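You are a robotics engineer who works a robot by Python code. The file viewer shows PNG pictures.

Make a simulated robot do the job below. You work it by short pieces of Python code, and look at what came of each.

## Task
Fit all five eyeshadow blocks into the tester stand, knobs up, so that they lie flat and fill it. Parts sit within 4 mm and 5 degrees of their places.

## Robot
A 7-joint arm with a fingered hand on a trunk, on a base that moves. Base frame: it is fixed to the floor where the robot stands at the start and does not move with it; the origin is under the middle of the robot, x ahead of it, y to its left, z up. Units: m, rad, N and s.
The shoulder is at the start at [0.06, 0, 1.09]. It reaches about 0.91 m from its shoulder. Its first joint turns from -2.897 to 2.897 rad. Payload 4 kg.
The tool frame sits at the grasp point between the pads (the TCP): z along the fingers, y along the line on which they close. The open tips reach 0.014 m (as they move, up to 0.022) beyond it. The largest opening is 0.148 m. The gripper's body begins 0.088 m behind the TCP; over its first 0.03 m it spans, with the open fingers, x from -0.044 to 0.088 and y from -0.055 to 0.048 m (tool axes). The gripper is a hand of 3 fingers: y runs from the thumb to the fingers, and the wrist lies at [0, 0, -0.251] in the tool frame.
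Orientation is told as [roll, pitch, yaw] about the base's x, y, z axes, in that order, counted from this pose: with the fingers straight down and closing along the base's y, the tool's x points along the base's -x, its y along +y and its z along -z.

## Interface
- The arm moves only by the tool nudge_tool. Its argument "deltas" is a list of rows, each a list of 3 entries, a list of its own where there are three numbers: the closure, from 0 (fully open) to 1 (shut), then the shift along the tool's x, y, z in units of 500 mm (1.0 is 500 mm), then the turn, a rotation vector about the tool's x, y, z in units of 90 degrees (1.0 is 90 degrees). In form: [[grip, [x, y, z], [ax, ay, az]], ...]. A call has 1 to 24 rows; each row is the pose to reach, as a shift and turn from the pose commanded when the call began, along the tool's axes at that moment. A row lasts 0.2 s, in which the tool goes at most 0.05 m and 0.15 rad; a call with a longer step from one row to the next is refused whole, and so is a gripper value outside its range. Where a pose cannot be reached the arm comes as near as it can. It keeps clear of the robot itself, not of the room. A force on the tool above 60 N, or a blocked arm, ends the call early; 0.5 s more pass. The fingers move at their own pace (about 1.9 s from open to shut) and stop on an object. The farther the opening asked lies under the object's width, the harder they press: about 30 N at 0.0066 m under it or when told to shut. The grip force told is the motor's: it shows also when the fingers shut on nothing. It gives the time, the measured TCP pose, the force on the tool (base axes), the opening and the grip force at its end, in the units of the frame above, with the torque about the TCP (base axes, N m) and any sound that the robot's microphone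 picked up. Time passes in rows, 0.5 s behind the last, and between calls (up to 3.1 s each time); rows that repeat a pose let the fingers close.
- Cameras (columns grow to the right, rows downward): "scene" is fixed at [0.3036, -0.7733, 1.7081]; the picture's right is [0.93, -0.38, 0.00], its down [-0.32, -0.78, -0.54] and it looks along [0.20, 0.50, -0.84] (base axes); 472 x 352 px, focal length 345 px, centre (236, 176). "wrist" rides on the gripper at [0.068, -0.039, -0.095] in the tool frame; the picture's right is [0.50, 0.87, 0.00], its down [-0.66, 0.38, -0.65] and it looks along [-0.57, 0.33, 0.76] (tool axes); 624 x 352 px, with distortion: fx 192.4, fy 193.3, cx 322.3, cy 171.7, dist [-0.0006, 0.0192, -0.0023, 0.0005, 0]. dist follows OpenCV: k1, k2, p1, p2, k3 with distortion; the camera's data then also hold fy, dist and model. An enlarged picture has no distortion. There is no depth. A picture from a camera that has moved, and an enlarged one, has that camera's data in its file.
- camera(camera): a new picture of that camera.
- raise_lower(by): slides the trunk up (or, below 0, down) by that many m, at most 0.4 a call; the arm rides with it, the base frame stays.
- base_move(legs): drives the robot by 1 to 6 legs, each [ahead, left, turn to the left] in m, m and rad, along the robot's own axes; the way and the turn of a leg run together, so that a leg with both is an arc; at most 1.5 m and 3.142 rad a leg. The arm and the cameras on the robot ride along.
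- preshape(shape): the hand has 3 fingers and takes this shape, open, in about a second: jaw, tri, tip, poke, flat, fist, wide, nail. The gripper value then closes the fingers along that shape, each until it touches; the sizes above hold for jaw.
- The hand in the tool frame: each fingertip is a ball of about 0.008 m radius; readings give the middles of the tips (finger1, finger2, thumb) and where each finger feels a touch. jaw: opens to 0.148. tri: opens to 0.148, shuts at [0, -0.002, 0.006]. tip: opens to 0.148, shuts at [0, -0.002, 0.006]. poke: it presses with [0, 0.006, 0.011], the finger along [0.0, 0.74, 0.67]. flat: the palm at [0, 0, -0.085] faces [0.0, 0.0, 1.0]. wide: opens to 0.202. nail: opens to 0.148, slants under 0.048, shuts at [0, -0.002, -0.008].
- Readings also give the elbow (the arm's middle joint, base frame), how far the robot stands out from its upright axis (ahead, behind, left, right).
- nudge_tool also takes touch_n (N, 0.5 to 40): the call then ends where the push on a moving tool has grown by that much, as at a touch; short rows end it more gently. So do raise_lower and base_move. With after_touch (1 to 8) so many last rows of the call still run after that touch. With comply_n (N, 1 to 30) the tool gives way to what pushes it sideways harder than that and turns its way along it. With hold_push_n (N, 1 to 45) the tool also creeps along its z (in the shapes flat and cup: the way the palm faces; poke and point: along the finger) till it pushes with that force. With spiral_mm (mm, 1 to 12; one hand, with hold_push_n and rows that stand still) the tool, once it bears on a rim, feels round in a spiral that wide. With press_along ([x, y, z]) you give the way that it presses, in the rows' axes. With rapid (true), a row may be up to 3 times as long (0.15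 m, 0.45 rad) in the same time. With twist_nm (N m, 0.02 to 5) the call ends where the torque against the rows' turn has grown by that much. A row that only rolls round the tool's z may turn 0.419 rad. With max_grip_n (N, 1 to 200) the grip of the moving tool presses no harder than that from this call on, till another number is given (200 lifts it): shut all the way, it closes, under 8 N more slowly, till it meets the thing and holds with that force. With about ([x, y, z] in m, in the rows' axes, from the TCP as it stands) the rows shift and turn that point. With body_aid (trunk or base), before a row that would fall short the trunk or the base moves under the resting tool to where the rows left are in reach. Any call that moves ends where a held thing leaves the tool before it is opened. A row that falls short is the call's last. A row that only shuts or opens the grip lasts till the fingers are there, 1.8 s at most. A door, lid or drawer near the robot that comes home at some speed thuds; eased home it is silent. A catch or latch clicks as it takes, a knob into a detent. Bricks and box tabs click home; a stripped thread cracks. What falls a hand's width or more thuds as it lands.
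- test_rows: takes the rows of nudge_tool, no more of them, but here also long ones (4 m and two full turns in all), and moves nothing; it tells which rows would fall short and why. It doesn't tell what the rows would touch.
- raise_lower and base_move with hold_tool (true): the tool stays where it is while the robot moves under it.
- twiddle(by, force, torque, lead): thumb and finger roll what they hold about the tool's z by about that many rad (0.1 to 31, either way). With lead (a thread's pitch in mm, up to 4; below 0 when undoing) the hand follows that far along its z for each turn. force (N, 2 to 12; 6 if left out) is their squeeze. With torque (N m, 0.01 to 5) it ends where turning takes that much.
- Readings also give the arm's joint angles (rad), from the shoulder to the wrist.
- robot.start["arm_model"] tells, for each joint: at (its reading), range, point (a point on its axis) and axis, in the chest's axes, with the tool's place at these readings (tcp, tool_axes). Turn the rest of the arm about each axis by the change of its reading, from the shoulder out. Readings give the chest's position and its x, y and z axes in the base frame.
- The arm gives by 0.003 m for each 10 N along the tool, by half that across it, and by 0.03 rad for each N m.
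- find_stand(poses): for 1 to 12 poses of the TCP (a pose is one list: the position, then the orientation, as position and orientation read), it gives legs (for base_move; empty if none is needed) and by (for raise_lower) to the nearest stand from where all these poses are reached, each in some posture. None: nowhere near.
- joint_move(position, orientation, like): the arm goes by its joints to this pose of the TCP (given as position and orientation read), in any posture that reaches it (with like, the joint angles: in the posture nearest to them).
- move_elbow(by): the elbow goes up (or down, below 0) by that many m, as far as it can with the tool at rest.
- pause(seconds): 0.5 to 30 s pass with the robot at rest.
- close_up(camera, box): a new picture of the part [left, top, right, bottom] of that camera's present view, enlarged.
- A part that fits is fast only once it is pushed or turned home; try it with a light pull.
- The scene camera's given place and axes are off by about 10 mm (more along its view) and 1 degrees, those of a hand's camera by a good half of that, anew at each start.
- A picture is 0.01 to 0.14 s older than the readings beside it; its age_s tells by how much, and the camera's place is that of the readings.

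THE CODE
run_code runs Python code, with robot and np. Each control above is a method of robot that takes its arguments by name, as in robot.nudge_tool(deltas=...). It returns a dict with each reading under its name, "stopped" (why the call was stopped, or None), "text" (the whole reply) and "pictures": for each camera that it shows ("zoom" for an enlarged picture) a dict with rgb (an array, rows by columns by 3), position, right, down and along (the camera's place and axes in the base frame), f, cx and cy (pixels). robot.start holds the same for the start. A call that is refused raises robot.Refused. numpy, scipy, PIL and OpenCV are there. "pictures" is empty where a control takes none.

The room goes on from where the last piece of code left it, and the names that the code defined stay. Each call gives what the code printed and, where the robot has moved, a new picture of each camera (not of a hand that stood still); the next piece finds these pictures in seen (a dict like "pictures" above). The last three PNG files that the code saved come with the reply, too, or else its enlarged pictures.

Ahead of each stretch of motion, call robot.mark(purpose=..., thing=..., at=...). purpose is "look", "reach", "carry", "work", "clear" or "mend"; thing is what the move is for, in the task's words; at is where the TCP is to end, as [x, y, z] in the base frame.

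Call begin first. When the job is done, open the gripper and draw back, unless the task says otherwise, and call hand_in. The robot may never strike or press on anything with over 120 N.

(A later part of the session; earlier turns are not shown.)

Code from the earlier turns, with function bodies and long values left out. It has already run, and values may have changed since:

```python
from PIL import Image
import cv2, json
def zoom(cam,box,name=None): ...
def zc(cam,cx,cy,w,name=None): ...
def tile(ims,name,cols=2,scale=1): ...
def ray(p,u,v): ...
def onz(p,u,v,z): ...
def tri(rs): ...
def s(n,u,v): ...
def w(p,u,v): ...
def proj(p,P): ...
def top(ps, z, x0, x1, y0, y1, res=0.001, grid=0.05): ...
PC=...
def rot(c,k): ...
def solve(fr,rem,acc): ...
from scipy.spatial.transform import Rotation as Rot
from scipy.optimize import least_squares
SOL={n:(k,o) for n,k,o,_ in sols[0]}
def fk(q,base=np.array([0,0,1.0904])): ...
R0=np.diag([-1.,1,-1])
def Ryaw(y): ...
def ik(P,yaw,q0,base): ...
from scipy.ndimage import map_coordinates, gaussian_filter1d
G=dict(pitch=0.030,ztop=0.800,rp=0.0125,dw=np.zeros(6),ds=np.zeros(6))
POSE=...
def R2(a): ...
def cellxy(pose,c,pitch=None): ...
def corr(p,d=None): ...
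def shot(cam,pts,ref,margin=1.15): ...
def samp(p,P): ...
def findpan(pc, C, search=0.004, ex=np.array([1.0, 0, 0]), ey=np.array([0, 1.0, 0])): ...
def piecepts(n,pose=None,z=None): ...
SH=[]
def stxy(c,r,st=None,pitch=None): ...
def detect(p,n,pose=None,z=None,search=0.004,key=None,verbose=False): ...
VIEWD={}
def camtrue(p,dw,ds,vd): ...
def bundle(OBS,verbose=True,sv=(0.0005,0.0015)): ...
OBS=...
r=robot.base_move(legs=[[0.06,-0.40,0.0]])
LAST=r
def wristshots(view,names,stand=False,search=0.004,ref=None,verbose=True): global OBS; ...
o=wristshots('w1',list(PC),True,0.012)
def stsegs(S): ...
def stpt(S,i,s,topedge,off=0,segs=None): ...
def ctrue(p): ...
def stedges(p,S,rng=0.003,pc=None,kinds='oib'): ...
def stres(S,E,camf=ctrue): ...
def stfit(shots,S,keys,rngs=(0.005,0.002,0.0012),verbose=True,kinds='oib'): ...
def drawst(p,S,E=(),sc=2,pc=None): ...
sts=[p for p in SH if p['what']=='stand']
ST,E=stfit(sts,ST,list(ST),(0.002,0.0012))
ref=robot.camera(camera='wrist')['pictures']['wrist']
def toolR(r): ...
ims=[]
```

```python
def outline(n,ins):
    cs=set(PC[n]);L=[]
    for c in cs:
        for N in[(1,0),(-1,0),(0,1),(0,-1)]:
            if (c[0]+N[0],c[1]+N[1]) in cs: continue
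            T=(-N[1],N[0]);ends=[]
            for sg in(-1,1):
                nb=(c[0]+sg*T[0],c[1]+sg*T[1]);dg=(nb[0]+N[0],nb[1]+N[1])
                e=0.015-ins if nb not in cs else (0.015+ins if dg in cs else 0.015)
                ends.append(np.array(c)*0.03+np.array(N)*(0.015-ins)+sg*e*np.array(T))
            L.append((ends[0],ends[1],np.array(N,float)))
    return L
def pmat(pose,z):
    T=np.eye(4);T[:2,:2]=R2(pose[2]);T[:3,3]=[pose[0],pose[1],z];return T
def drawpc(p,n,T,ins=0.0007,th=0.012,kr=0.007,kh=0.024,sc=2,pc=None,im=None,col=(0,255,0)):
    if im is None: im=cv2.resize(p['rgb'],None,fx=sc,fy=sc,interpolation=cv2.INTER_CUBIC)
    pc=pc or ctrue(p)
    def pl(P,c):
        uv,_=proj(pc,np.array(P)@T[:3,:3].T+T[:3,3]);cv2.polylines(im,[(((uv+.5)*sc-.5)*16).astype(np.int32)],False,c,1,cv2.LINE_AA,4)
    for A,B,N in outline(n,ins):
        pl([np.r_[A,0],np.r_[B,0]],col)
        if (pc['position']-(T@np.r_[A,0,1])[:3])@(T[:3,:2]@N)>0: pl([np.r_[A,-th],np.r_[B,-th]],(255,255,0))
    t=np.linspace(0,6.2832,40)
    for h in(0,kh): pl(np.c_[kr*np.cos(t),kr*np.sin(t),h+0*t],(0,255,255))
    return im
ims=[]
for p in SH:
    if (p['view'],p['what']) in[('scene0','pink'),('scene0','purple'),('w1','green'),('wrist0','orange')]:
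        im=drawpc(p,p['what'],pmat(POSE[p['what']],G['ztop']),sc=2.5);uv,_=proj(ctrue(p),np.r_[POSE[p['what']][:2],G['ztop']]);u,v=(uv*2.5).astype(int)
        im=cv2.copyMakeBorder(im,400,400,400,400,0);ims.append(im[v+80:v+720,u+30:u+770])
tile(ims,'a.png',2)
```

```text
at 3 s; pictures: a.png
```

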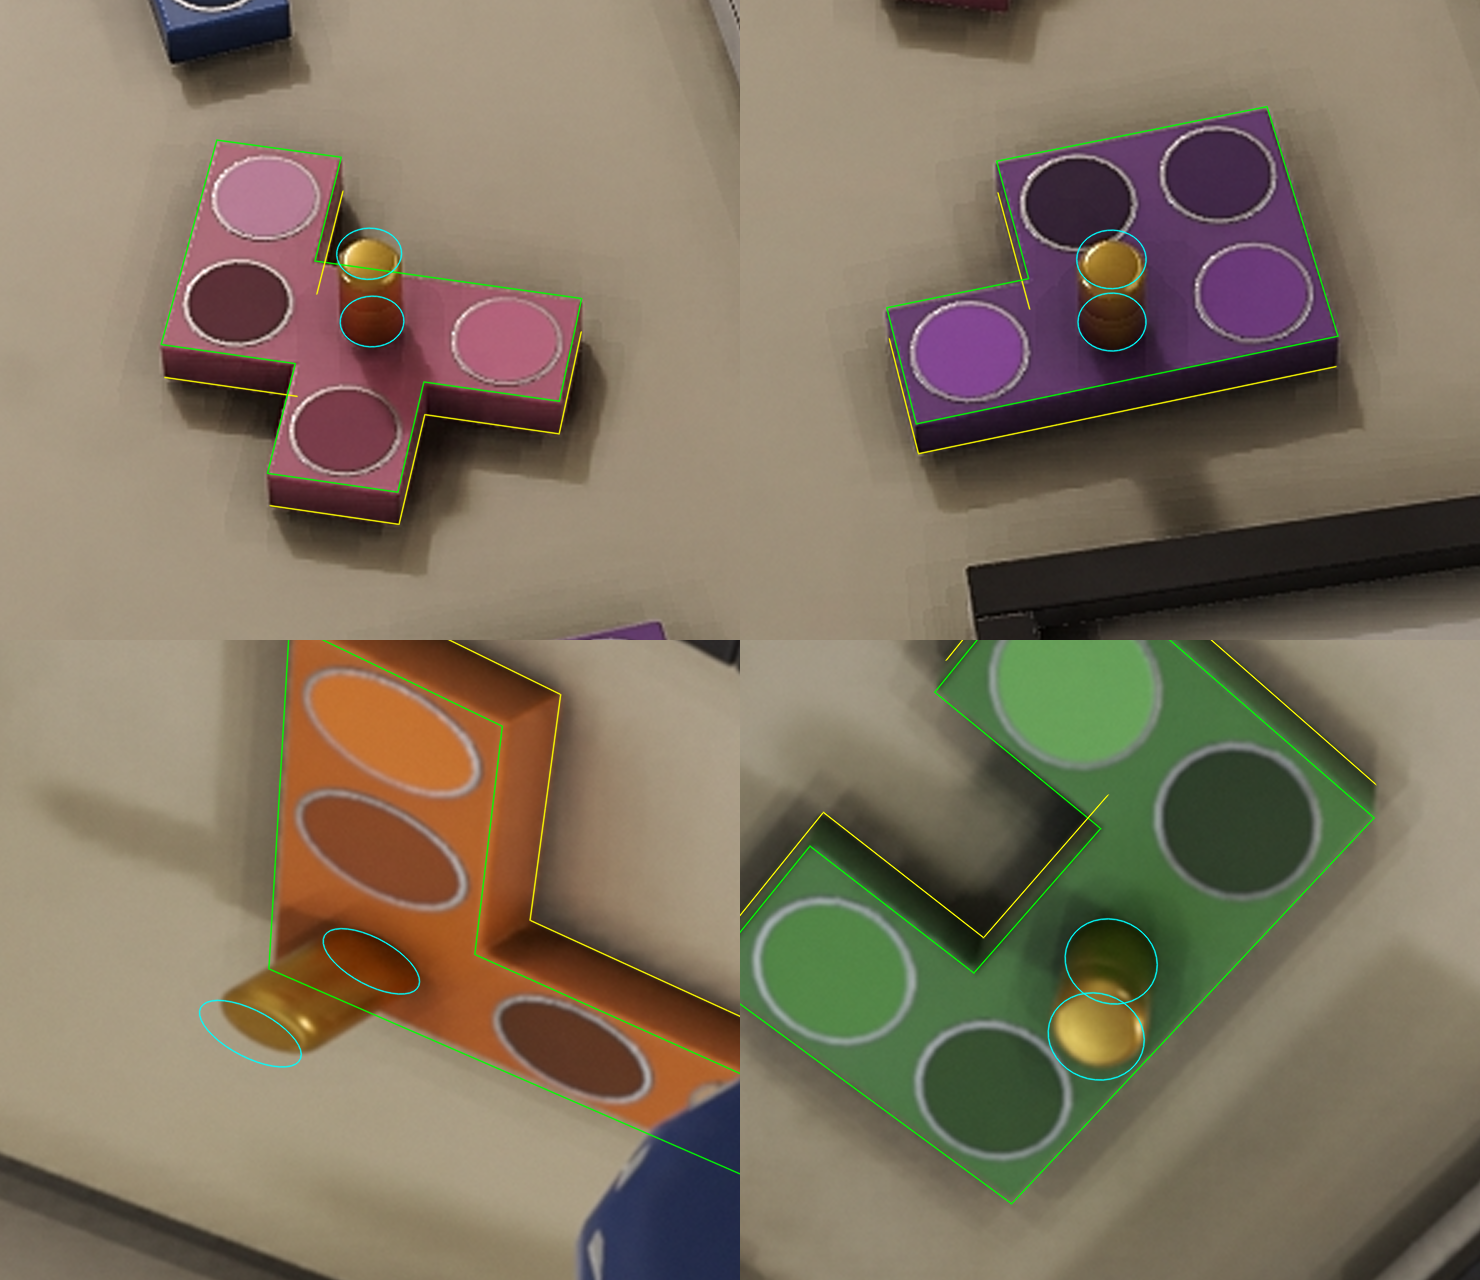

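```python
CMD=dict(P=np.array([0.2853,-0.6285,1.124]),R=Ryaw(0.0),yaw=0.0,g=0.0)
def rows_for(Ps,yaws,gs,tilt=None):
    rows=[]
    for i,(P,y,g) in enumerate(zip(Ps,yaws,gs)):
        sh=CMD['R'].T@(np.array(P)-CMD['P'])/0.5
        rv=np.array([0,0,-(y-CMD['yaw'])])
        rows.append([float(g),[float(v) for v in sh],[float(v) for v in rv/(np.pi/2)]])
    return rows
def bez(ctrl,u):
    c=[np.array(p,float) for p in ctrl]
    while len(c)>1: c=[a*(1-u)+b*u for a,b in zip(c[:-1],c[1:])]
    return c[0]
def prof(n,ramp=0.3):
    t=(np.arange(n)+.5)/n;v=np.minimum(1,np.minimum(t,1-t)/ramp);return np.cumsum(v)/v.sum()
def path(ctrl,n,ramp=0.35):
    us=np.linspace(0,1,300);pts=np.array([bez([CMD['P']]+list(ctrl),u) for u in us]);L=np.r_[0,np.cumsum(np.linalg.norm(np.diff(pts,axis=0),axis=1))]
    return np.stack([np.interp(prof(n,ramp)*L[-1],L,pts[:,k]) for k in range(3)],1)
LOG=[]
def run(Ps,yaws=None,gs=None,test=False,**kw):
    global LAST
    n=len(Ps)
    yaws=np.full(n,CMD['yaw']) if yaws is None else yaws
    gs=np.full(n,CMD['g'] if gs is None else gs) if gs is None or np.isscalar(gs) else gs
    rows=rows_for(Ps,yaws,gs)
    if test:
        print(robot.test_rows(deltas=rows)['text']);return
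    r=robot.nudge_tool(deltas=rows,**kw);LAST=r
    if r['stopped']: CMD.update(P=np.array(r['position']),g=float(gs[-1]))
    else: CMD.update(P=np.array(Ps[-1],float),yaw=float(yaws[-1]),R=Ryaw(yaws[-1]),g=float(gs[-1]))
    LOG.append((dict(CMD),r['position'],r['orientation']))
    print(r['text']);print('cmd',CMD['P'],round(CMD['yaw'],4),'meas-cmd',(np.array(r['position'])-CMD['P'])*1000)
    return r
tg=np.r_[POSE['green'][:2],G['ztop']+0.062]+np.array([-0.0015,0.0025,0])
Ps=path([[tg[0]-0.02,tg[1],1.04],tg+[0,0,0.08],tg],12)
print(Ps)
run(Ps,gs=np.minimum(0.75,np.arange(1,13)*0.11),test=True)
```

```text
[[ 0.2889 -0.6279  1.1213]
 [ 0.2996 -0.626   1.113 ]
 [ 0.317  -0.623   1.0985]
 [ 0.3398 -0.6192  1.0766]
 [ 0.3646 -0.6153  1.0476]
 [ 0.3854 -0.6123  1.0157]
 [ 0.4015 -0.6102  0.981 ]
 [ 0.4123 -0.609   0.9443]
 [ 0.4173 -0.6086  0.9128]
 [ 0.419  -0.6085  0.8901]
 [ 0.4193 -0.6085  0.8764]
 [ 0.4194 -0.6085  0.8719]]
every row is in reach
fingertips at the last pose, as now bent (base frame): [[0.348, -0.567, 0.866], [0.49, -0.567, 0.866], [0.419, -0.69, 0.866]]
at 3 s; pictures: scene, wrist
```

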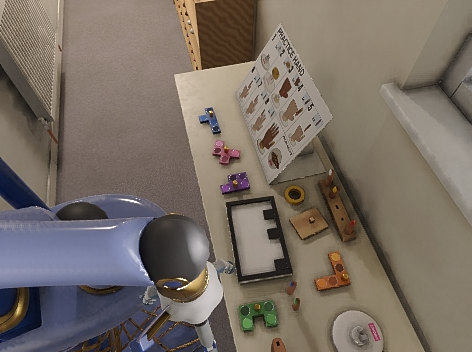

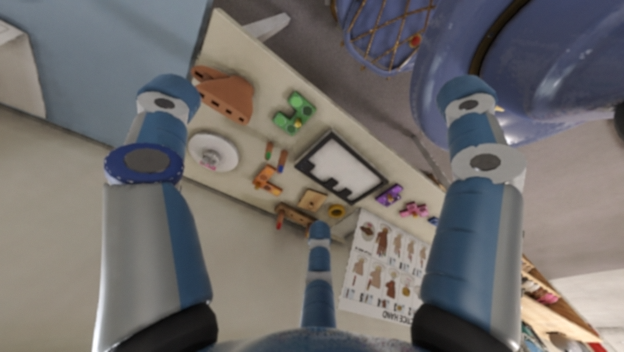

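```python
robot.mark(purpose="reach",thing="green eyeshadow block",at=[float(v) for v in tg])
r=run(Ps,gs=np.minimum(0.75,np.arange(1,13)*0.11))
o=wristshots('w2',['green','orange','purple'],True,0.007)
bundle(OBS,sv=(0.0008,0.0015))
tile([p['rgb'] for p in o],'a.png',2)
```

```text
clock: 5.9
position: [0.4202, -0.6081, 0.8725]
orientation: [0.001, 0.0, -0.001]
contact_force: [-1.4, 0.9, 0.4]
torque: [-0.01, -0.02, -0.03]
opening: 0.0358
grasp_force: 0.0
shape: jaw
fingertips: [[0.022, 0.0129, 0.0061], [-0.0223, 0.013, 0.0055], [-0.001, -0.0257, 0.006]]
joint angles: [-1.712, -0.658, -2.161, 2.18, -0.841, 0.75, -1.445]
elbow: [0.1817, -0.6107, 1.3432]
joints allow a turn about the tool's z of: [4.712, -1.745]
trunk travel left (down, up): [-0.525, 0.065]
robot x, y, heading: [0.0591, -0.396, -0.001]
stands out: [0.423, 0.314, 0.313, 0.307]
chest position: [0.0586, -0.3955, 1.0895]
chest axes: [[1.0, -0.0001, 0.0], [0.0001, 1.0, 0.0], [0.0, 0.0, 1.0]]
cmd [ 0.4194 -0.6085  0.8719] 0.0 meas-cmd [0.8421 0.3651 0.6322]
w2 green [((-1, 0), [-0.1, -1.0]), ((1, 0), [0.4, -1.0]), ((-1, -1), [-0.1, -1.1]), ((1, -1), [0.4, -1.3])]
w2 orange [((-1, 0), [2.9, -1.0]), ((-2, 0), [2.5, -0.9]), ((0, 1), [3.6, -0.6])]
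w2 purple [((-1, 0), [0.7, 2.2])]
dw [ 0.0001  0.      0.0018 -0.0051  0.0015 -0.0015] +- [0.0036 0.0036 0.0038 0.0013 0.0018 0.0021]
ds [-0.0026  0.0004 -0.0075  0.0123 -0.0016  0.0027]
ztop 0.8107 +- 0.0039 pitch 0.03001 +- 0.00008
blue [ 0.5386  0.0453 -0.103 ] +- [0.0041 0.004  0.0036]
green [ 0.4204 -0.6115 -0.2201] +- [0.0037 0.0037 0.0029]
orange [ 0.6618 -0.6289 -0.1834] +- [0.0038 0.0038 0.003 ]
pink [ 0.5293 -0.1228 -0.5655] +- [0.004  0.0038 0.0037]
purple [ 0.5064 -0.2564 -0.1513] +- [0.0039 0.0038 0.0034]
w1 [-0.0003 -0.0002  0.0005  0.0012 -0.0004 -0.0001]
w2 [ 0.      0.0008 -0.0007  0.0002  0.0014 -0.    ]
wrist0 [ 0.0004 -0.0005  0.0002 -0.0015 -0.0013  0.    ]
n 60 median 0.28 bad []
at 6 s; pictures: scene, wrist, a.png
```

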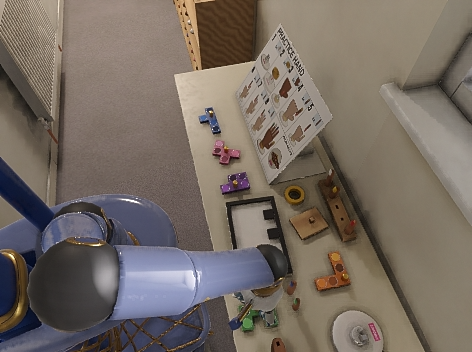

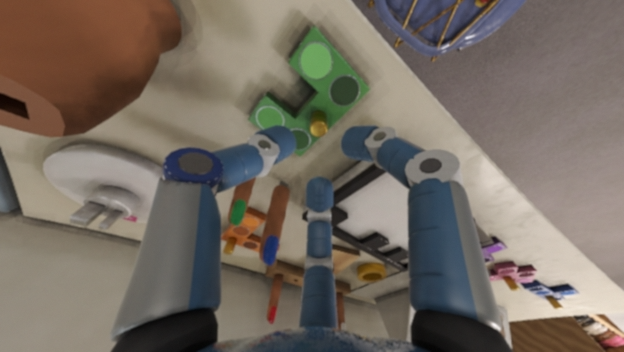

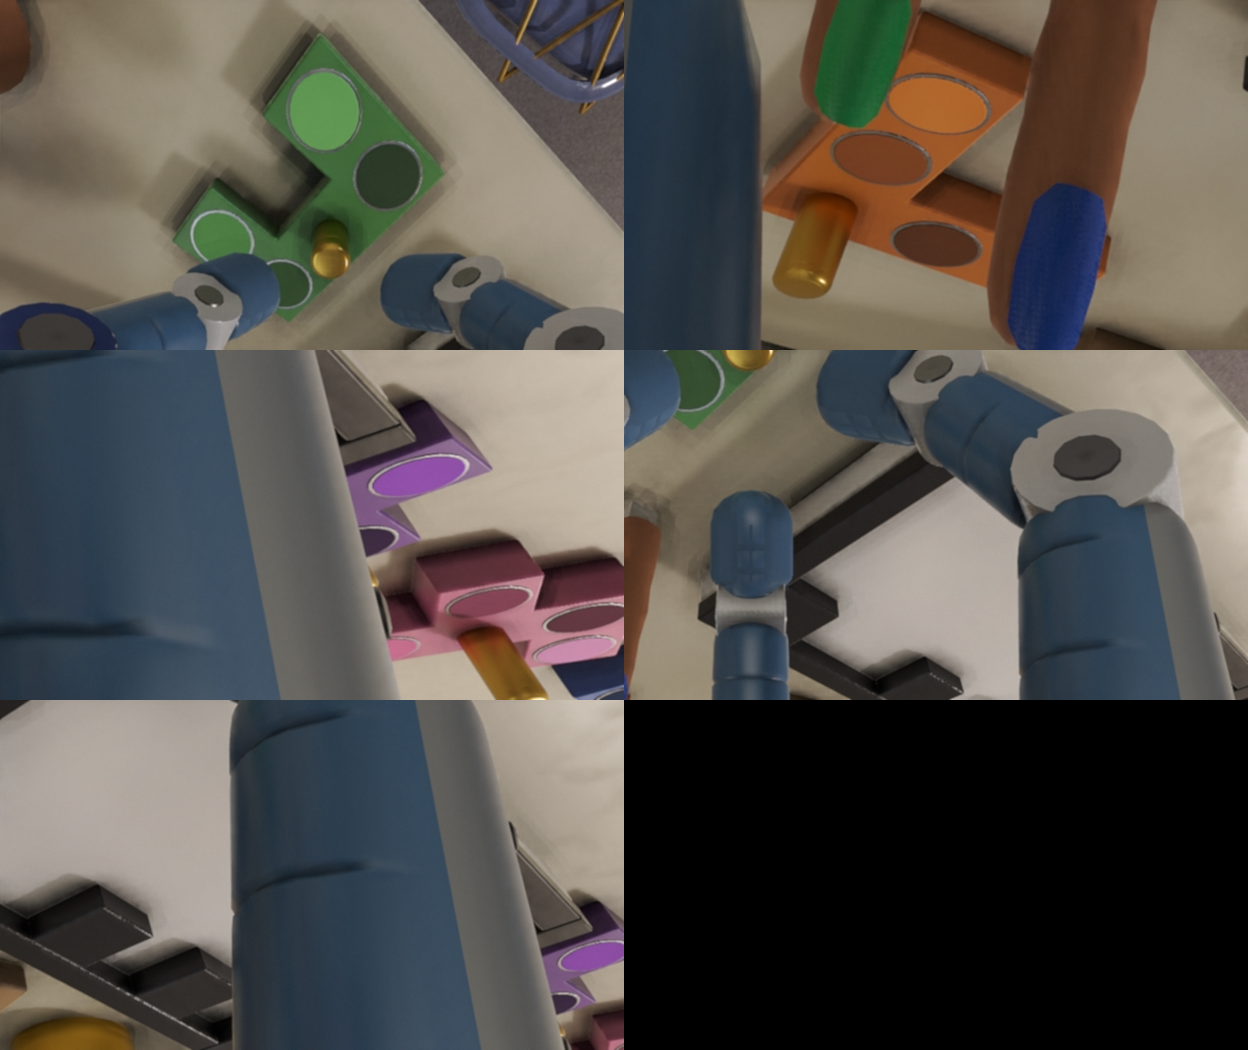

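```python
ref=robot.camera(camera='wrist')['pictures']['wrist'];ref['cam']='wrist'
print(toolR(LAST).T@(ref['position']-np.array(LAST['position'])), toolR(LAST).T@ref['right'],toolR(LAST).T@ref['along'])
print([ (p['view'],R0.T@(p['position']-p['tcp'])) for p in SH if 'tcp' in p][::4])
def tipsview(name):
    ref=robot.camera(camera='wrist')['pictures']['wrist'];ref['cam']='wrist'
    Cs=[np.array(LAST['position'])+toolR(LAST)@np.array(t) for t in LAST['fingertips']]
    sph=np.random.randn(600,3);sph/=np.linalg.norm(sph,axis=1)[:,None]
    p=shot('wrist',np.vstack([C+sph*0.014 for C in Cs]),corr(ref));im=cv2.resize(p['rgb'],None,fx=2,fy=2,interpolation=cv2.INTER_CUBIC)
    for C in Cs:
        uv,_=proj(corr(p),C+sph*0.008);cv2.polylines(im,[cv2.convexHull((uv*2+.5).astype(np.int32))],True,(255,0,0))
    Image.fromarray(im).save(name);return p
p=tipsview('a.png');print(p['f'])
```

```text
[ 0.067  -0.0399 -0.0965] [0.5009 0.8655 0.0008] [-0.5666  0.3271  0.7562]
[('w1', array([ 0.0658, -0.0397, -0.0953])), ('w1', array([ 0.0658, -0.0397, -0.0953])), ('w2', array([ 0.067 , -0.0399, -0.0965]))]
672.2
at 6 s; pictures: a.png
```

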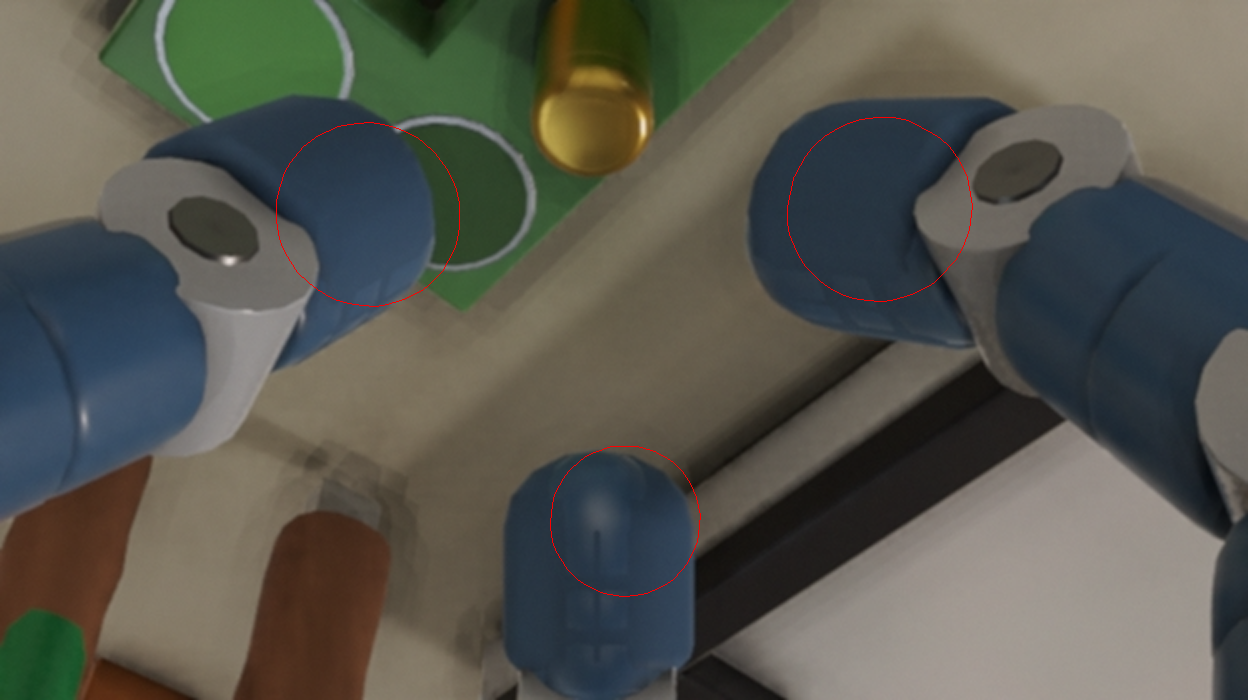

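```python
tg=np.array([0.4183,-0.6103,0.8303])
robot.mark(purpose="reach",thing="green eyeshadow block",at=[float(v) for v in tg])
r=run(path([[tg[0],tg[1],0.855],tg],6),touch_n=4)
if not r['stopped']:
    r=run([CMD['P']],gs=1.0,max_grip_n=20)
p=tipsview('a.png')
```

```text
clock: 8.2
position: [0.4169, -0.6096, 0.8304]
orientation: [0.001, 0.0, -0.001]
contact_force: [0.1, 0.4, 0.0]
torque: [0.0, 0.01, 0.04]
opening: 0.0365
grasp_force: 0.2
shape: jaw
fingertips: [[0.023, 0.013, 0.0054], [-0.023, 0.0129, 0.0051], [-0.001, -0.0257, 0.006]]
joint angles: [-1.766, -0.763, -2.238, 2.19, -1.011, 0.696, -1.318]
elbow: [0.1936, -0.6352, 1.3166]
joints allow a turn about the tool's z of: [4.538, -1.92]
trunk travel left (down, up): [-0.525, 0.065]
robot x, y, heading: [0.0591, -0.396, -0.001]
stands out: [0.421, 0.314, 0.313, 0.312]
chest position: [0.0586, -0.3956, 1.089]
chest axes: [[1.0, -0.0001, 0.0], [0.0001, 1.0, 0.0001], [0.0, -0.0001, 1.0]]
cmd [ 0.4183 -0.6103  0.8303] 0.0 meas-cmd [-1.4  0.7  0.1]
clock: 9.7
position: [0.417, -0.6097, 0.8302]
orientation: [0.001, 0.0, -0.001]
contact_force: [-0.8, 0.4, 0.7]
mean force: [-0.04, 0.05, 0.2]
torque: [-0.02, 0.03, 0.01]
opening: 0.0077
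grasp_force: 14.0
shape: jaw
fingertips: [[0.0118, 0.0086, 0.0057], [-0.01, 0.0062, 0.0048], [-0.0004, -0.0101, 0.0062]]
touch: [[0.0066, 0.005, 0.0072], [-0.005, 0.005, 0.0052], [-0.0007, -0.0052, 0.0062]]
joint angles: [-1.766, -0.763, -2.239, 2.19, -1.011, 0.695, -1.318]
elbow: [0.1936, -0.6352, 1.3166]
joints allow a turn about the tool's z of: [4.538, -1.92]
trunk travel left (down, up): [-0.525, 0.065]
robot x, y, heading: [0.0591, -0.396, -0.001]
stands out: [0.412, 0.314, 0.313, 0.312]
chest position: [0.0587, -0.3956, 1.089]
chest axes: [[1.0, -0.0001, 0.0], [0.0001, 1.0, 0.0001], [0.0, -0.0001, 1.0]]
cmd [ 0.4183 -0.6103  0.8303] 0.0 meas-cmd [-1.3  0.6 -0.1]
at 10 s; pictures: scene, wrist, a.png
```

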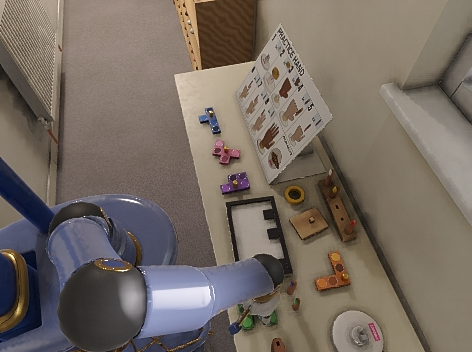

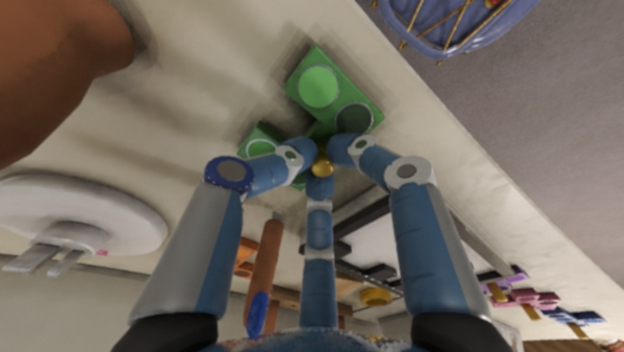

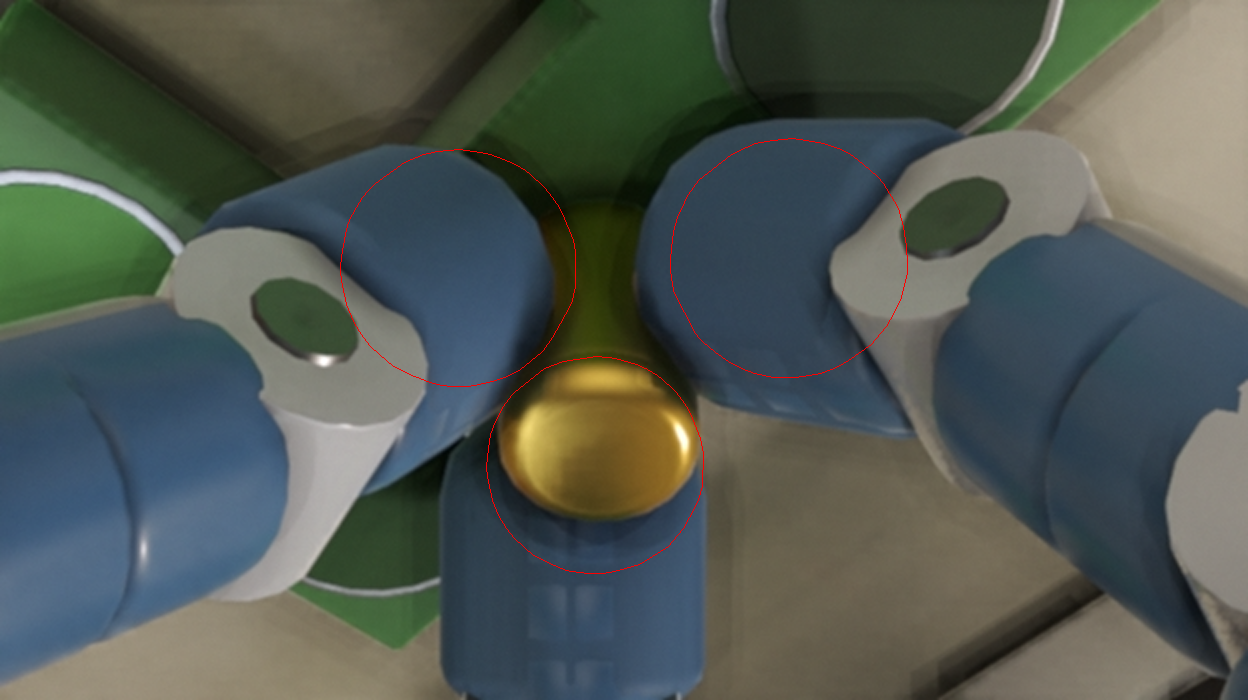

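```python
RR=0.0115
def ringobs(p,pc,n,T,rng=0.002):
    out=[];th=np.linspace(0,2*np.pi,60,endpoint=False);dr=0.00004;offs=np.arange(-rng-0.0015,rng+0.0015,dr)
    for c in PC[n][1:]:
        C=np.r_[np.array(c)*0.03,0];D=np.c_[np.cos(th),np.sin(th),0*th]
        P=C+D[:,None,:]*(RR+offs)[None,:,None];I,ok=samp(pc,P@T[:3,:3].T+T[:3,3])
        I=gaussian_filter1d(I,2,axis=1);k=int(0.0005/dr);m=int(0.001/dr)
        dI=gaussian_filter1d(I,3,axis=1,order=1);mn=I.min(2)
        for a in range(len(th)):
            if not ok[a].all(): continue
            js=np.arange(m+12,len(offs)-m-12)
            # ring: grey band that differs from both sides
            sc=np.minimum(np.linalg.norm(I[a,js]-I[a,js-m],axis=1),np.linalg.norm(I[a,js]-I[a,js+m],axis=1))*(np.ptp(I[a,js],axis=1)<0.3*I[a,js].max(1))*(mn[a,js]>mn[a,js-m]-25)*(mn[a,js]>mn[a,js+m]+5)
            j=js[sc.argmax()]
            if sc.max()<22: continue
            gi=dI[a]@(I[a,j]-I[a,j-m]);go=-dI[a]@(I[a,j]-I[a,j+m])
            ji=j-m+gi[j-m:j+1].argmax();jo=j+go[j:j+m+1].argmax()
            wd=(jo-ji)*dr
            if not 0.0006<wd<0.0016: continue
            rr=RR+(offs[ji]+offs[jo])/2
            f=lambda t,r_:T[:3,:3]@(C+r_*np.array([np.cos(t),np.sin(t),0]))+T[:3,3]
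            uv,d=proj(pc,f(th[a],rr));uv2,_=proj(pc,f(th[a]+0.01,rr));tg=(uv2-uv)/np.linalg.norm(uv2-uv)
            out.append(dict(p=p,pc=pc,X=C+RR*D[a],uv=uv,nr=np.array([-tg[1],tg[0]]),d=d,wd=wd,rr=rr,c=c))
    return out
def Tof(x): 
    T=np.eye(4);T[:3,:3]=Rot.from_rotvec([x[4],x[5],0]).as_matrix()@Rot.from_euler('z',x[3]).as_matrix();T[:3,3]=x[:3];return T
def pcfit(shots,cams,n,x0,sig=(0.01,0.01,0.01,0.2,0.03,0.03),rngs=(0.004,0.002,0.001,0.0006),verbose=True):
    x=np.array(x0,float);x0=np.array(x0,float)
    for rng in rngs:
        E=[ringobs(p,pc,n,Tof(x),rng) for p,pc in zip(shots,cams)];E=[e for e in E if e]
        if not E: print('no rings');return x,[]
        A=[(e[0]['pc'],np.array([o['X'] for o in e]),np.array([o['uv'] for o in e]),np.array([o['nr'] for o in e])) for e in E]
        def f(x):
            T=Tof(x);r=[]
            for pc,X,U,N in A:
                uv,d=proj(pc,X@T[:3,:3].T+T[:3,3]);r.append(((uv-U)*N).sum(1)*d/pc['f']/0.00012)
            return np.r_[np.concatenate(r),(x-x0)/np.array(sig)]
        r=least_squares(f,x,x_scale=[.001]*3+[.02]*3,loss='soft_l1' if rng>0.0015 else 'cauchy',f_scale=1.5);x=r.x
    E=sum(E,[])
    if verbose:
        sd=np.sqrt(np.diag(np.linalg.inv(r.jac.T@r.jac)))
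        print(n,x,'+-',sd,'n',len(E),{c:sum(e['c']==c for e in E) for c in PC[n][1:]},'mad mm %.3f'%(np.median(np.abs(r.fun[:-6]))*0.12),'rr %.5f'%np.median([e['rr'] for e in E]))
    return x,E
def dots(im,p,E,sc=2):
    for e in E:
        if e['p'] is p: cv2.circle(im,tuple(int(round(v)) for v in (e['uv']+.5)*sc-.5),2,(255,0,0),-1)
    return im
# ring radius from the free green block seen close
p2=[p for p in SH if p['view']=='w2' and p['what']=='green'][0]
x,E=pcfit([p2],[ctrue(p2)],'green',np.r_[POSE['green'][:2],G['ztop'],POSE['green'][2],0,0],sig=(.01,.01,1e-5,.1,1e-4,1e-4))
RR=float(np.median([e['rr'] for e in E]))
x,E=pcfit([p2],[ctrue(p2)],'green',np.r_[POSE['green'][:2],G['ztop'],POSE['green'][2],0,0])
def wshot(pts,view,what,margin=1.05):
    ref=robot.camera(camera='wrist')['pictures']['wrist'];ref['cam']='wrist'
    p=shot('wrist',pts,corr(ref),margin);p['view']=view;p['what']=what;p['tcp']=np.array(LAST['position']);p['R']=toolR(LAST);return p
p3=wshot(piecepts('green'),'w3','green')
x,E=pcfit([p3],[corr(p3)],'green',np.r_[POSE['green'][:2],G['ztop'],POSE['green'][2],0,0])
Image.fromarray(dots(drawpc(p3,'green',Tof(x),kh=0.022,pc=corr(p3)),p3,E)).save('a.png')
print(R0.T@(p3['position']-p3['tcp']))
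XG=x
```

```text
green [ 0.42   -0.6116  0.8113 -0.2205 -0.      0.    ] +- [0.     0.     0.0001 0.0006 0.0001 0.0001] n 196 {(-1, 0): 59, (1, 0): 38, (-1, -1): 55, (1, -1): 44} mad mm 0.089 rr 0.01158
green [ 0.4201 -0.6116  0.8113 -0.2191 -0.0021  0.0107] +- [0.     0.     0.0001 0.0006 0.002  0.0019] n 196 {(-1, 0): 59, (1, 0): 38, (-1, -1): 55, (1, -1): 44} mad mm 0.064 rr 0.01162
green [ 0.4209 -0.6069  0.8113 -0.2013 -0.003  -0.0051] +- [0.     0.     0.0001 0.0007 0.002  0.0016] n 129 {(-1, 0): 42, (1, 0): 10, (-1, -1): 47, (1, -1): 30} mad mm 0.061 rr 0.01162
[ 0.0652 -0.0373 -0.0952]
at 10 s; pictures: a.png
```

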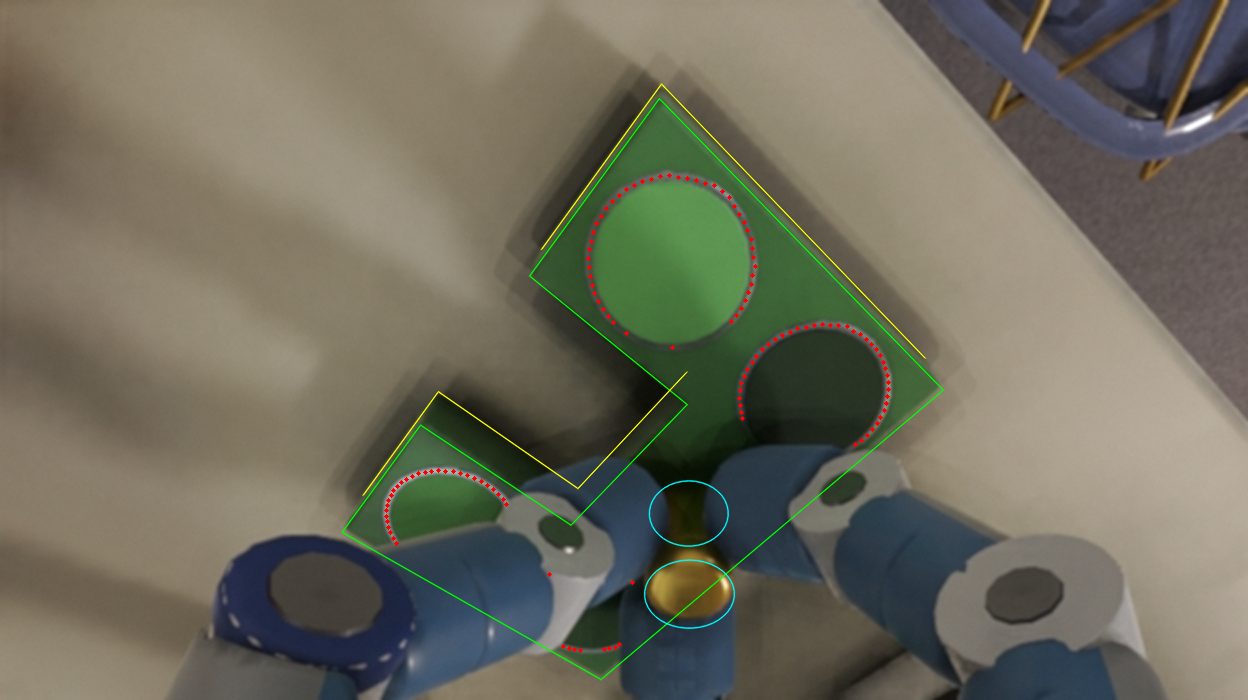

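```python
RR=0.01162
ST,E=stfit(sts,ST,['x','y','th','zr','zf'],(0.002,0.0012))
def goal(n,S=None):
    S=S or ST;k,o=SOL[n];return np.r_[cellxy([S['x'],S['y'],S['th']],(o[0]-1.5,o[1]-3),0.03),S['th']+k*np.pi/2]
def wrap(a,ref=0): return (a-ref+np.pi)%(2*np.pi)-np.pi+ref
g=goal('green');dy=wrap(g[2]-XG[3],-3.1);print(g,dy)
tg=np.r_[g[:2]+[-0.0008,0.0014],0.864];P0=CMD['P']
Ps=path([[P0[0],P0[1],0.91],[P0[0]-0.005,-0.50,0.92],[tg[0],tg[1],0.91],tg],24,0.12)
ys=np.r_[0,0,np.linspace(0,dy,23)[1:]]
print(np.c_[Ps,ys,np.hypot(Ps[:,0]-0.512,Ps[:,1]+0.607)])
run(Ps,ys,test=True)
```

```text
916 mad mm 0.068 {'x': 0.49925, 'y': -0.43659, 'th': -0.23034, 'a': 0.06079, 'b': 0.10592, 't': 0.01154, 'zr': 0.01352, 'zf': 0.00606, 'g': 0.00071}
[ 0.5002 -0.4984  2.9113] -3.170610749590575
[[ 0.4183 -0.6103  0.8321  0.      0.0938]
 [ 0.4183 -0.61    0.8373  0.      0.0938]
 [ 0.4183 -0.6086  0.846  -0.1441  0.0937]
 [ 0.4183 -0.6056  0.8556 -0.2882  0.0937]
 [ 0.4185 -0.6012  0.8647 -0.4324  0.0936]
 [ 0.4191 -0.5955  0.873  -0.5765  0.0937]
 [ 0.42   -0.5887  0.8804 -0.7206  0.0938]
 [ 0.4214 -0.581   0.8869 -0.8647  0.0942]
 [ 0.4234 -0.5728  0.8924 -1.0088  0.0949]
 [ 0.4261 -0.5643  0.897  -1.1529  0.096 ]
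 [ 0.4295 -0.5555  0.9007 -1.2971  0.0973]
 [ 0.4337 -0.5467  0.9035 -1.4412  0.0989]
 [ 0.4387 -0.5381  0.9053 -1.5853  0.1006]
 [ 0.4445 -0.5299  0.9062 -1.7294  0.1025]
 [ 0.4511 -0.5223  0.906  -1.8735  0.1043]
 [ 0.4584 -0.5154  0.9048 -2.0177  0.1061]
 [ 0.4662 -0.5095  0.9024 -2.1618  0.1077]
 [ 0.4744 -0.5048  0.8988 -2.3059  0.109 ]
 [ 0.4824 -0.5012  0.8938 -2.45    0.1099]
 [ 0.4897 -0.4988  0.8873 -2.5941  0.1105]
 [ 0.4955 -0.4975  0.8791 -2.7383  0.1108]
 [ 0.4986 -0.4971  0.871  -2.8824  0.1107]
 [ 0.4993 -0.497   0.8658 -3.0265  0.1107]
 [ 0.4994 -0.497   0.864  -3.1706  0.1107]]
every row is in reach
fingertips at the last pose, as now bent (base frame): [[0.511, -0.504, 0.858], [0.489, -0.502, 0.859], [0.499, -0.486, 0.858]]
at 10 s; pictures: scene, wrist
```

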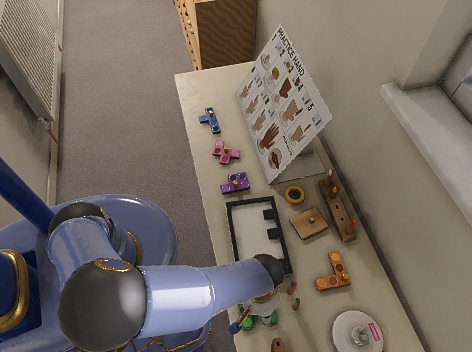

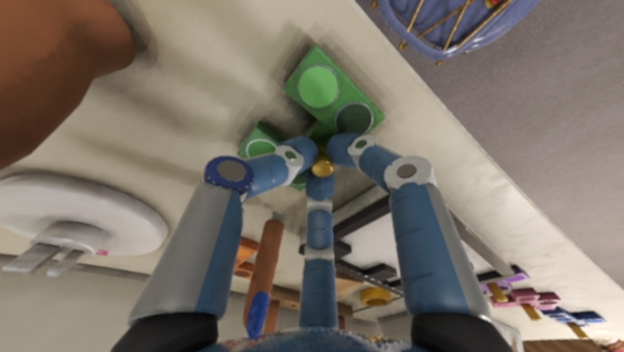

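```python
robot.mark(purpose="carry",thing="green eyeshadow block",at=[float(tg[0]),float(tg[1]),0.848])
r=run(Ps,ys)
def hovershots(n,view,xg):
    a=wshot(piecepts(n,[xg[0],xg[1],xg[3]],xg[2]),view,n+'_held')
    ref=robot.camera(camera='wrist')['pictures']['wrist'];ref['cam']='wrist'
    bs=[]
    for box in([130,0,360,130],[290,0,520,130],[205,110,435,240]):
        p=zoom('wrist',box);p.update(cam='wrist',view=view,what='stand',tcp=np.array(LAST['position']));bs.append(p)
    return a,bs
xg=np.r_[CMD['P'][:2],CMD['P'][2]-0.019,XG[3]+dy,0,0]
a,bs=hovershots('green','w4',xg)
x,E=pcfit([a],[corr(a)],'green',xg,rngs=(0.006,0.004,0.002,0.001,0.0006))
Image.fromarray(dots(drawpc(a,'green',Tof(x),kh=0.022,pc=corr(a)),a,E)).save('a.png')
S,E2=stfit(bs+[a],ST,['x','y','th'],(0.005,0.003,0.0012))
tile([drawst(p,S,E2,sc=1) for p in bs+[a]],'b.png')
```

```text
clock: 15.2
position: [0.5004, -0.4955, 0.8641]
orientation: [0.001, -0.002, 3.112]
contact_force: [-0.1, 0.6, -0.3]
torque: [-0.07, -0.02, -0.01]
opening: 0.0082
grasp_force: 13.4
shape: jaw
fingertips: [[0.0128, 0.0072, 0.0054], [-0.01, 0.0062, 0.0048], [-0.0004, -0.0101, 0.0062]]
touch: [[0.0071, 0.0054, 0.0061], [-0.0057, 0.0052, 0.0042], [-0.0003, -0.0051, 0.0053]]
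joint angles: [-2.175, -0.682, -2.271, 2.089, -0.794, 0.742, 2.021]
elbow: [0.2745, -0.57, 1.3358]
joints allow a turn about the tool's z of: [1.222, -5.411]
trunk travel left (down, up): [-0.525, 0.065]
robot x, y, heading: [0.0591, -0.396, -0.001]
stands out: [0.536, 0.314, 0.313, 0.307]
chest position: [0.0587, -0.3955, 1.0896]
chest axes: [[1.0, -0.0001, -0.0001], [0.0001, 1.0, 0.0], [0.0001, 0.0, 1.0]]
cmd [ 0.4994 -0.497   0.864 ] -3.1706 meas-cmd [1.046  1.5283 0.1   ]
green [ 0.4985 -0.4974  0.8471 -3.3632 -0.0237  0.0226] +- [0.     0.     0.0001 0.001  0.0025 0.0018] n 109 {(-1, 0): 40, (1, 0): 8, (-1, -1): 34, (1, -1): 27} mad mm 0.078 rr 0.01166
119 mad mm 0.078 {'x': 0.49221, 'y': -0.43603, 'th': -0.22896, 'a': 0.06079, 'b': 0.10592, 't': 0.01154, 'zr': 0.01352, 'zf': 0.00606, 'g': 0.00071}
at 15 s; pictures: scene, wrist, a.png, b.png
```

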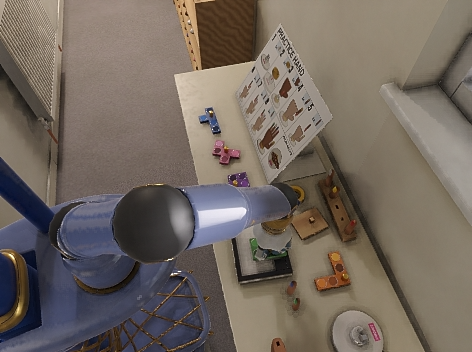

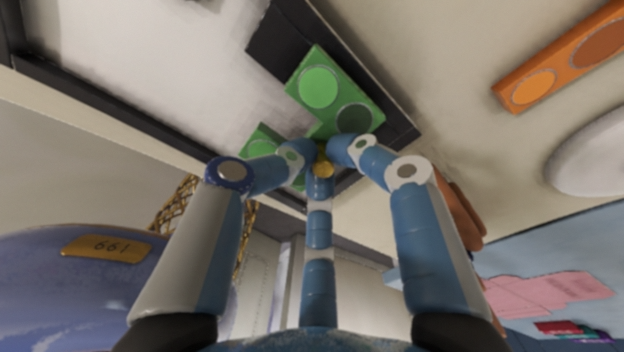

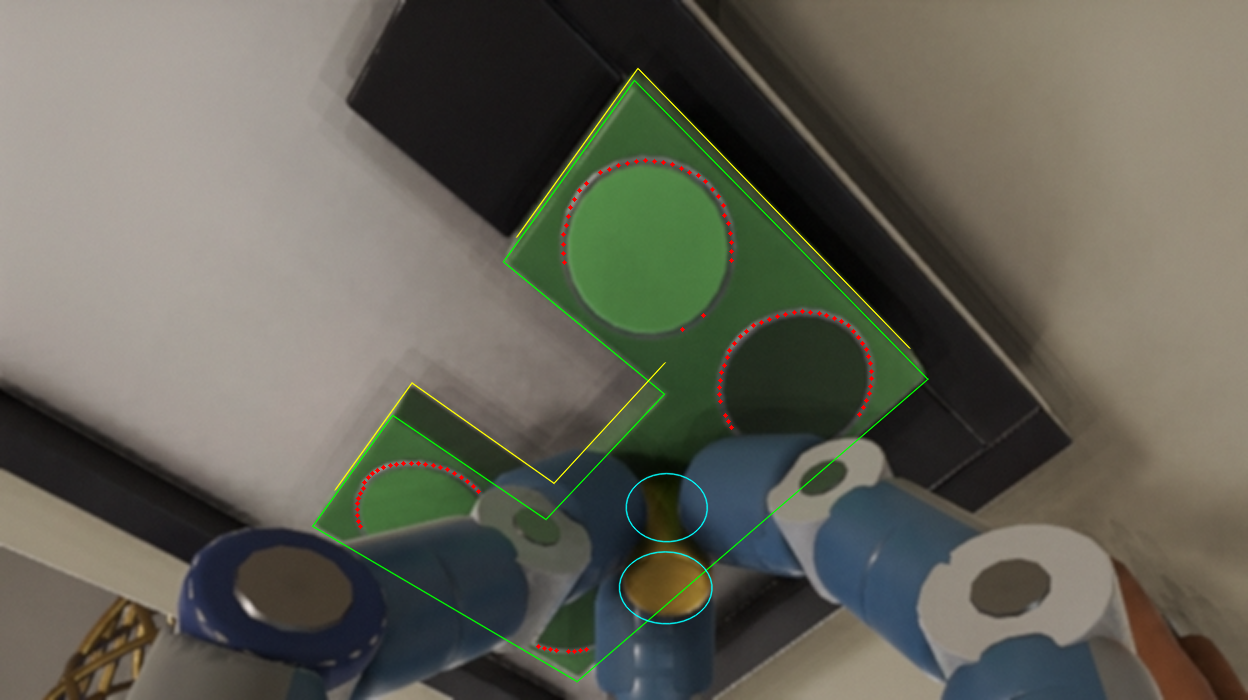

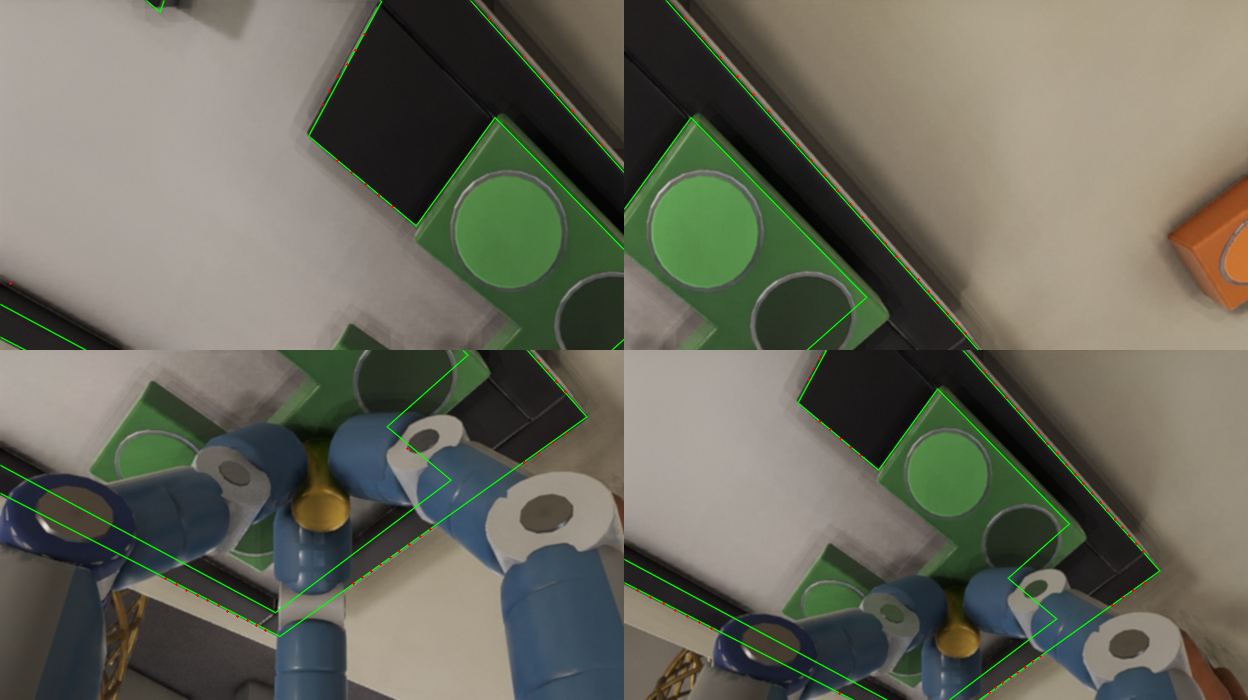

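```python
EDG=[]
for p in sts: EDG+=stedges(p,ST,0.001)[::2]
EDG+=E2
OBS+=detect(bs[1],'orange',search=0.009,verbose=True)
def bundle2(verbose=True,sv=(0.0011,0.0015),skeys=('x','y','th','zr','zf','a','b','t','g')):
    global ST
    keys=sorted({o['key'] for o in OBS});views=sorted({o['p']['view'] for o in OBS+EDG if o['p']['cam']=='wrist'})
    nk=3*len(keys);nv=6*len(views)
    x0=np.r_[G['dw'],G['ds'],G['ztop'],np.concatenate([POSE[k] for k in keys]),np.concatenate([VIEWD.get(v,np.zeros(6)) for v in views]),[ST[k] for k in skeys]]
    groups={}
    for o in OBS: groups.setdefault((id(o['p']),o['key']),[]).append(o)
    groups=list(groups.values())
    def un(x): return x[:6],x[6:12],x[12],{k:x[13+3*i:16+3*i] for i,k in enumerate(keys)},{v:x[13+nk+6*i:19+nk+6*i] for i,v in enumerate(views)},{**ST,**dict(zip(skeys,x[13+nk+nv:]))}
    def f(x):
        dw,ds,z,ps,vs,S=un(x);r=[];G['ztop']=z
        cf=lambda p:camtrue(p,dw,ds,vs.get(p['view']))
        for g in groups:
            p=g[0]['p'];uv,d=proj(cf(p),[np.r_[cellxy(ps[o['key']],o['c'],0.03),z] for o in g])
            sig=np.array([0.35+0.00005*p['f']/o['d'] for o in g])
            r.append(((uv-np.array([o['uv'] for o in g]))/sig[:,None]).ravel())
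        r.append(stres(S,EDG,cf)/0.00025)
        pr=[dw[:3]/0.004,dw[3:]/0.007,ds[:3]/0.008,ds[3:]/0.012]+[np.r_[v[:3]/sv[0],v[3:]/sv[1]] for v in vs.values()]
        return np.concatenate(r+pr)
    r=least_squares(f,x0,x_scale=0.001,loss='soft_l1',f_scale=2,max_nfev=25)
    dw,ds,z,ps,vs,S=un(r.x);G.update(dw=dw,ds=ds,ztop=z,pitch=0.03);POSE.update({k:list(v) for k,v in ps.items()});VIEWD.update(vs);ST=S
    sd=np.sqrt(np.diag(np.linalg.inv(r.jac.T@r.jac)))
    if verbose:
        print('dw',dw,'+-',sd[:6]);print('ztop %.4f +- %.4f'%(z,sd[12]));print({k:round(float(v),5) for k,v in S.items()})
        for i,k in enumerate(keys): print(k,ps[k],'+-',sd[13+3*i:16+3*i])
        for v in views: print(v,vs[v])
import time;t0=time.time();bundle2();print(time.time()-t0)
x,E=pcfit([a],[ctrue(a)],'green',np.r_[x[:2]+[0.003,0],x[2:]],rngs=(0.005,0.002,0.001,0.0006))
g=goal('green');print('goal',g,'block',x,'bottom centre',(Tof(x)@[0,0,-0.012,1])[:3],'dyaw',wrap(g[2]-x[3]))
```

```text
orange (-1, 0) None
orange (-2, 0) None
orange (0, 1) None
orange (0, 2) None
dw [ 0.0019 -0.0016 -0.     -0.0052  0.0021 -0.0019] +- [0.0008 0.0025 0.0028 0.001  0.0021 0.0023]
ztop 0.8115 +- 0.0037
{'x': 0.49566, 'y': -0.43629, 'th': -0.22964, 'a': 0.0606, 'b': 0.10567, 't': 0.0116, 'zr': 0.01353, 'zf': 0.00613, 'g': 0.00069}
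blue [ 0.5347  0.0454 -0.1023] +- [0.0017 0.0008 0.0039]
green [ 0.417  -0.611  -0.2192] +- [0.0007 0.0007 0.0033]
orange [ 0.6581 -0.6282 -0.1826] +- [0.0008 0.001  0.0033]
pink [ 0.5256 -0.1226 -0.5649] +- [0.0013 0.0008 0.004 ]
purple [ 0.5028 -0.2562 -0.1507] +- [0.001  0.0007 0.0038]
w1 [-0.0002 -0.0003  0.0003  0.0015 -0.0003  0.0001]
w2 [-0.0002  0.0009 -0.0006  0.0003  0.0014  0.0001]
w4 [ 0.0001 -0.     -0.0004 -0.0003  0.0008  0.0001]
wrist0 [ 0.0004 -0.0004  0.0006 -0.0023 -0.0005 -0.0002]
20.86091661453247
green [ 0.5016 -0.4979  0.847  -3.3624 -0.0245  0.0233] +- [0.     0.     0.0001 0.0009 0.0025 0.0018] n 109 {(-1, 0): 40, (1, 0): 8, (-1, -1): 34, (1, -1): 27} mad mm 0.079 rr 0.01166
goal [ 0.4966 -0.4981  2.9119] block [ 0.5016 -0.4979  0.847  -3.3624 -0.0245  0.0233] bottom centre [ 0.5013 -0.4982  0.835 ] dyaw -0.008877091559153172
at 15 s; pictures: none, as the robot has not moved
```

```python
d=np.array([-0.0049,-0.0001,-0.005]);y0=CMD['yaw']
r=run([CMD['P']+d*np.array(k) for k in[(.4,.4,.2),(.85,.85,.6),(1,1,1)]],y0+np.array([.4,.85,1])*-0.009)
def relmeasure(n,view,xg,rngs=(0.004,0.002,0.001,0.0006),srng=(0.004,0.002,0.0012),show=True):
    a,bs=hovershots(n,view,xg)
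    x,E=pcfit([a],[ctrue(a)],n,xg,rngs=rngs)
    S,E2=stfit(bs+[a],ST,['x','y','th'],srng,verbose=False)
    S2,_=stfit(bs+[a],S,['x','y','th'],(0.001,),verbose=False)
    g=goal(n,S);B=(Tof(x)@[0,0,-0.012,1])[:3]
    print('stand',round(S['x'],4),round(S['y'],4),round(S['th'],4),'n',len(E2),'mad',np.median(np.abs(stres(S,E2)*1000)).round(3))
    print('goal-bottom mm',(g[:2]-B[:2])*1000,'dyaw',round(wrap(g[2]-x[3]),4),'bottom over floor mm',round((B[2]-G['ztop']-S['zf'])*1000,1))
    if show:
        Image.fromarray(dots(drawpc(a,n,Tof(x),kh=0.022),a,E)).save('a.png')
        tile([drawst(p,S,E2,sc=1) for p in bs+[a]],'b.png')
    return dict(a=a,bs=bs,x=x,S=S,E2=E2,g=g,B=B)
M=relmeasure('green','w5',x+np.r_[d,-0.009,0,0])
```

```text
clock: 16.3
position: [0.494, -0.4954, 0.8595]
orientation: [-0.001, -0.002, 3.106]
contact_force: [-0.5, 0.6, -0.1]
torque: [-0.03, 0.02, -0.01]
opening: 0.0075
grasp_force: 13.7
shape: jaw
fingertips: [[0.0123, 0.0082, 0.0057], [-0.0095, 0.0068, 0.005], [-0.0002, -0.0088, 0.0065]]
touch: [[0.0069, 0.0063, 0.006], [-0.0052, 0.0046, 0.0052], [0.0006, -0.004, 0.0057]]
joint angles: [-2.176, -0.682, -2.283, 2.107, -0.806, 0.723, 2.039]
elbow: [0.2745, -0.57, 1.3358]
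joints allow a turn about the tool's z of: [1.047, -5.411]
trunk travel left (down, up): [-0.525, 0.065]
robot x, y, heading: [0.0591, -0.396, -0.001]
stands out: [0.532, 0.314, 0.313, 0.307]
chest position: [0.0587, -0.3955, 1.0896]
chest axes: [[1.0, -0.0001, -0.0001], [0.0001, 1.0, 0.0], [0.0001, 0.0, 1.0]]
cmd [ 0.4945 -0.4971  0.859 ] -3.1796 meas-cmd [-0.454   1.7283  0.5   ]
green [ 0.4967 -0.4983  0.8414 -3.3778 -0.025   0.027 ] +- [0.     0.     0.0001 0.0009 0.0026 0.0019] n 106 {(-1, 0): 40, (1, 0): 8, (-1, -1): 32, (1, -1): 26} mad mm 0.077 rr 0.01166
stand 0.4959 -0.4355 -0.2312 n 75 mad 0.072
goal-bottom mm [0.3458 1.2659] dyaw 0.0051 bottom over floor mm 11.8
at 16 s; pictures: scene, wrist, a.png, b.png
```

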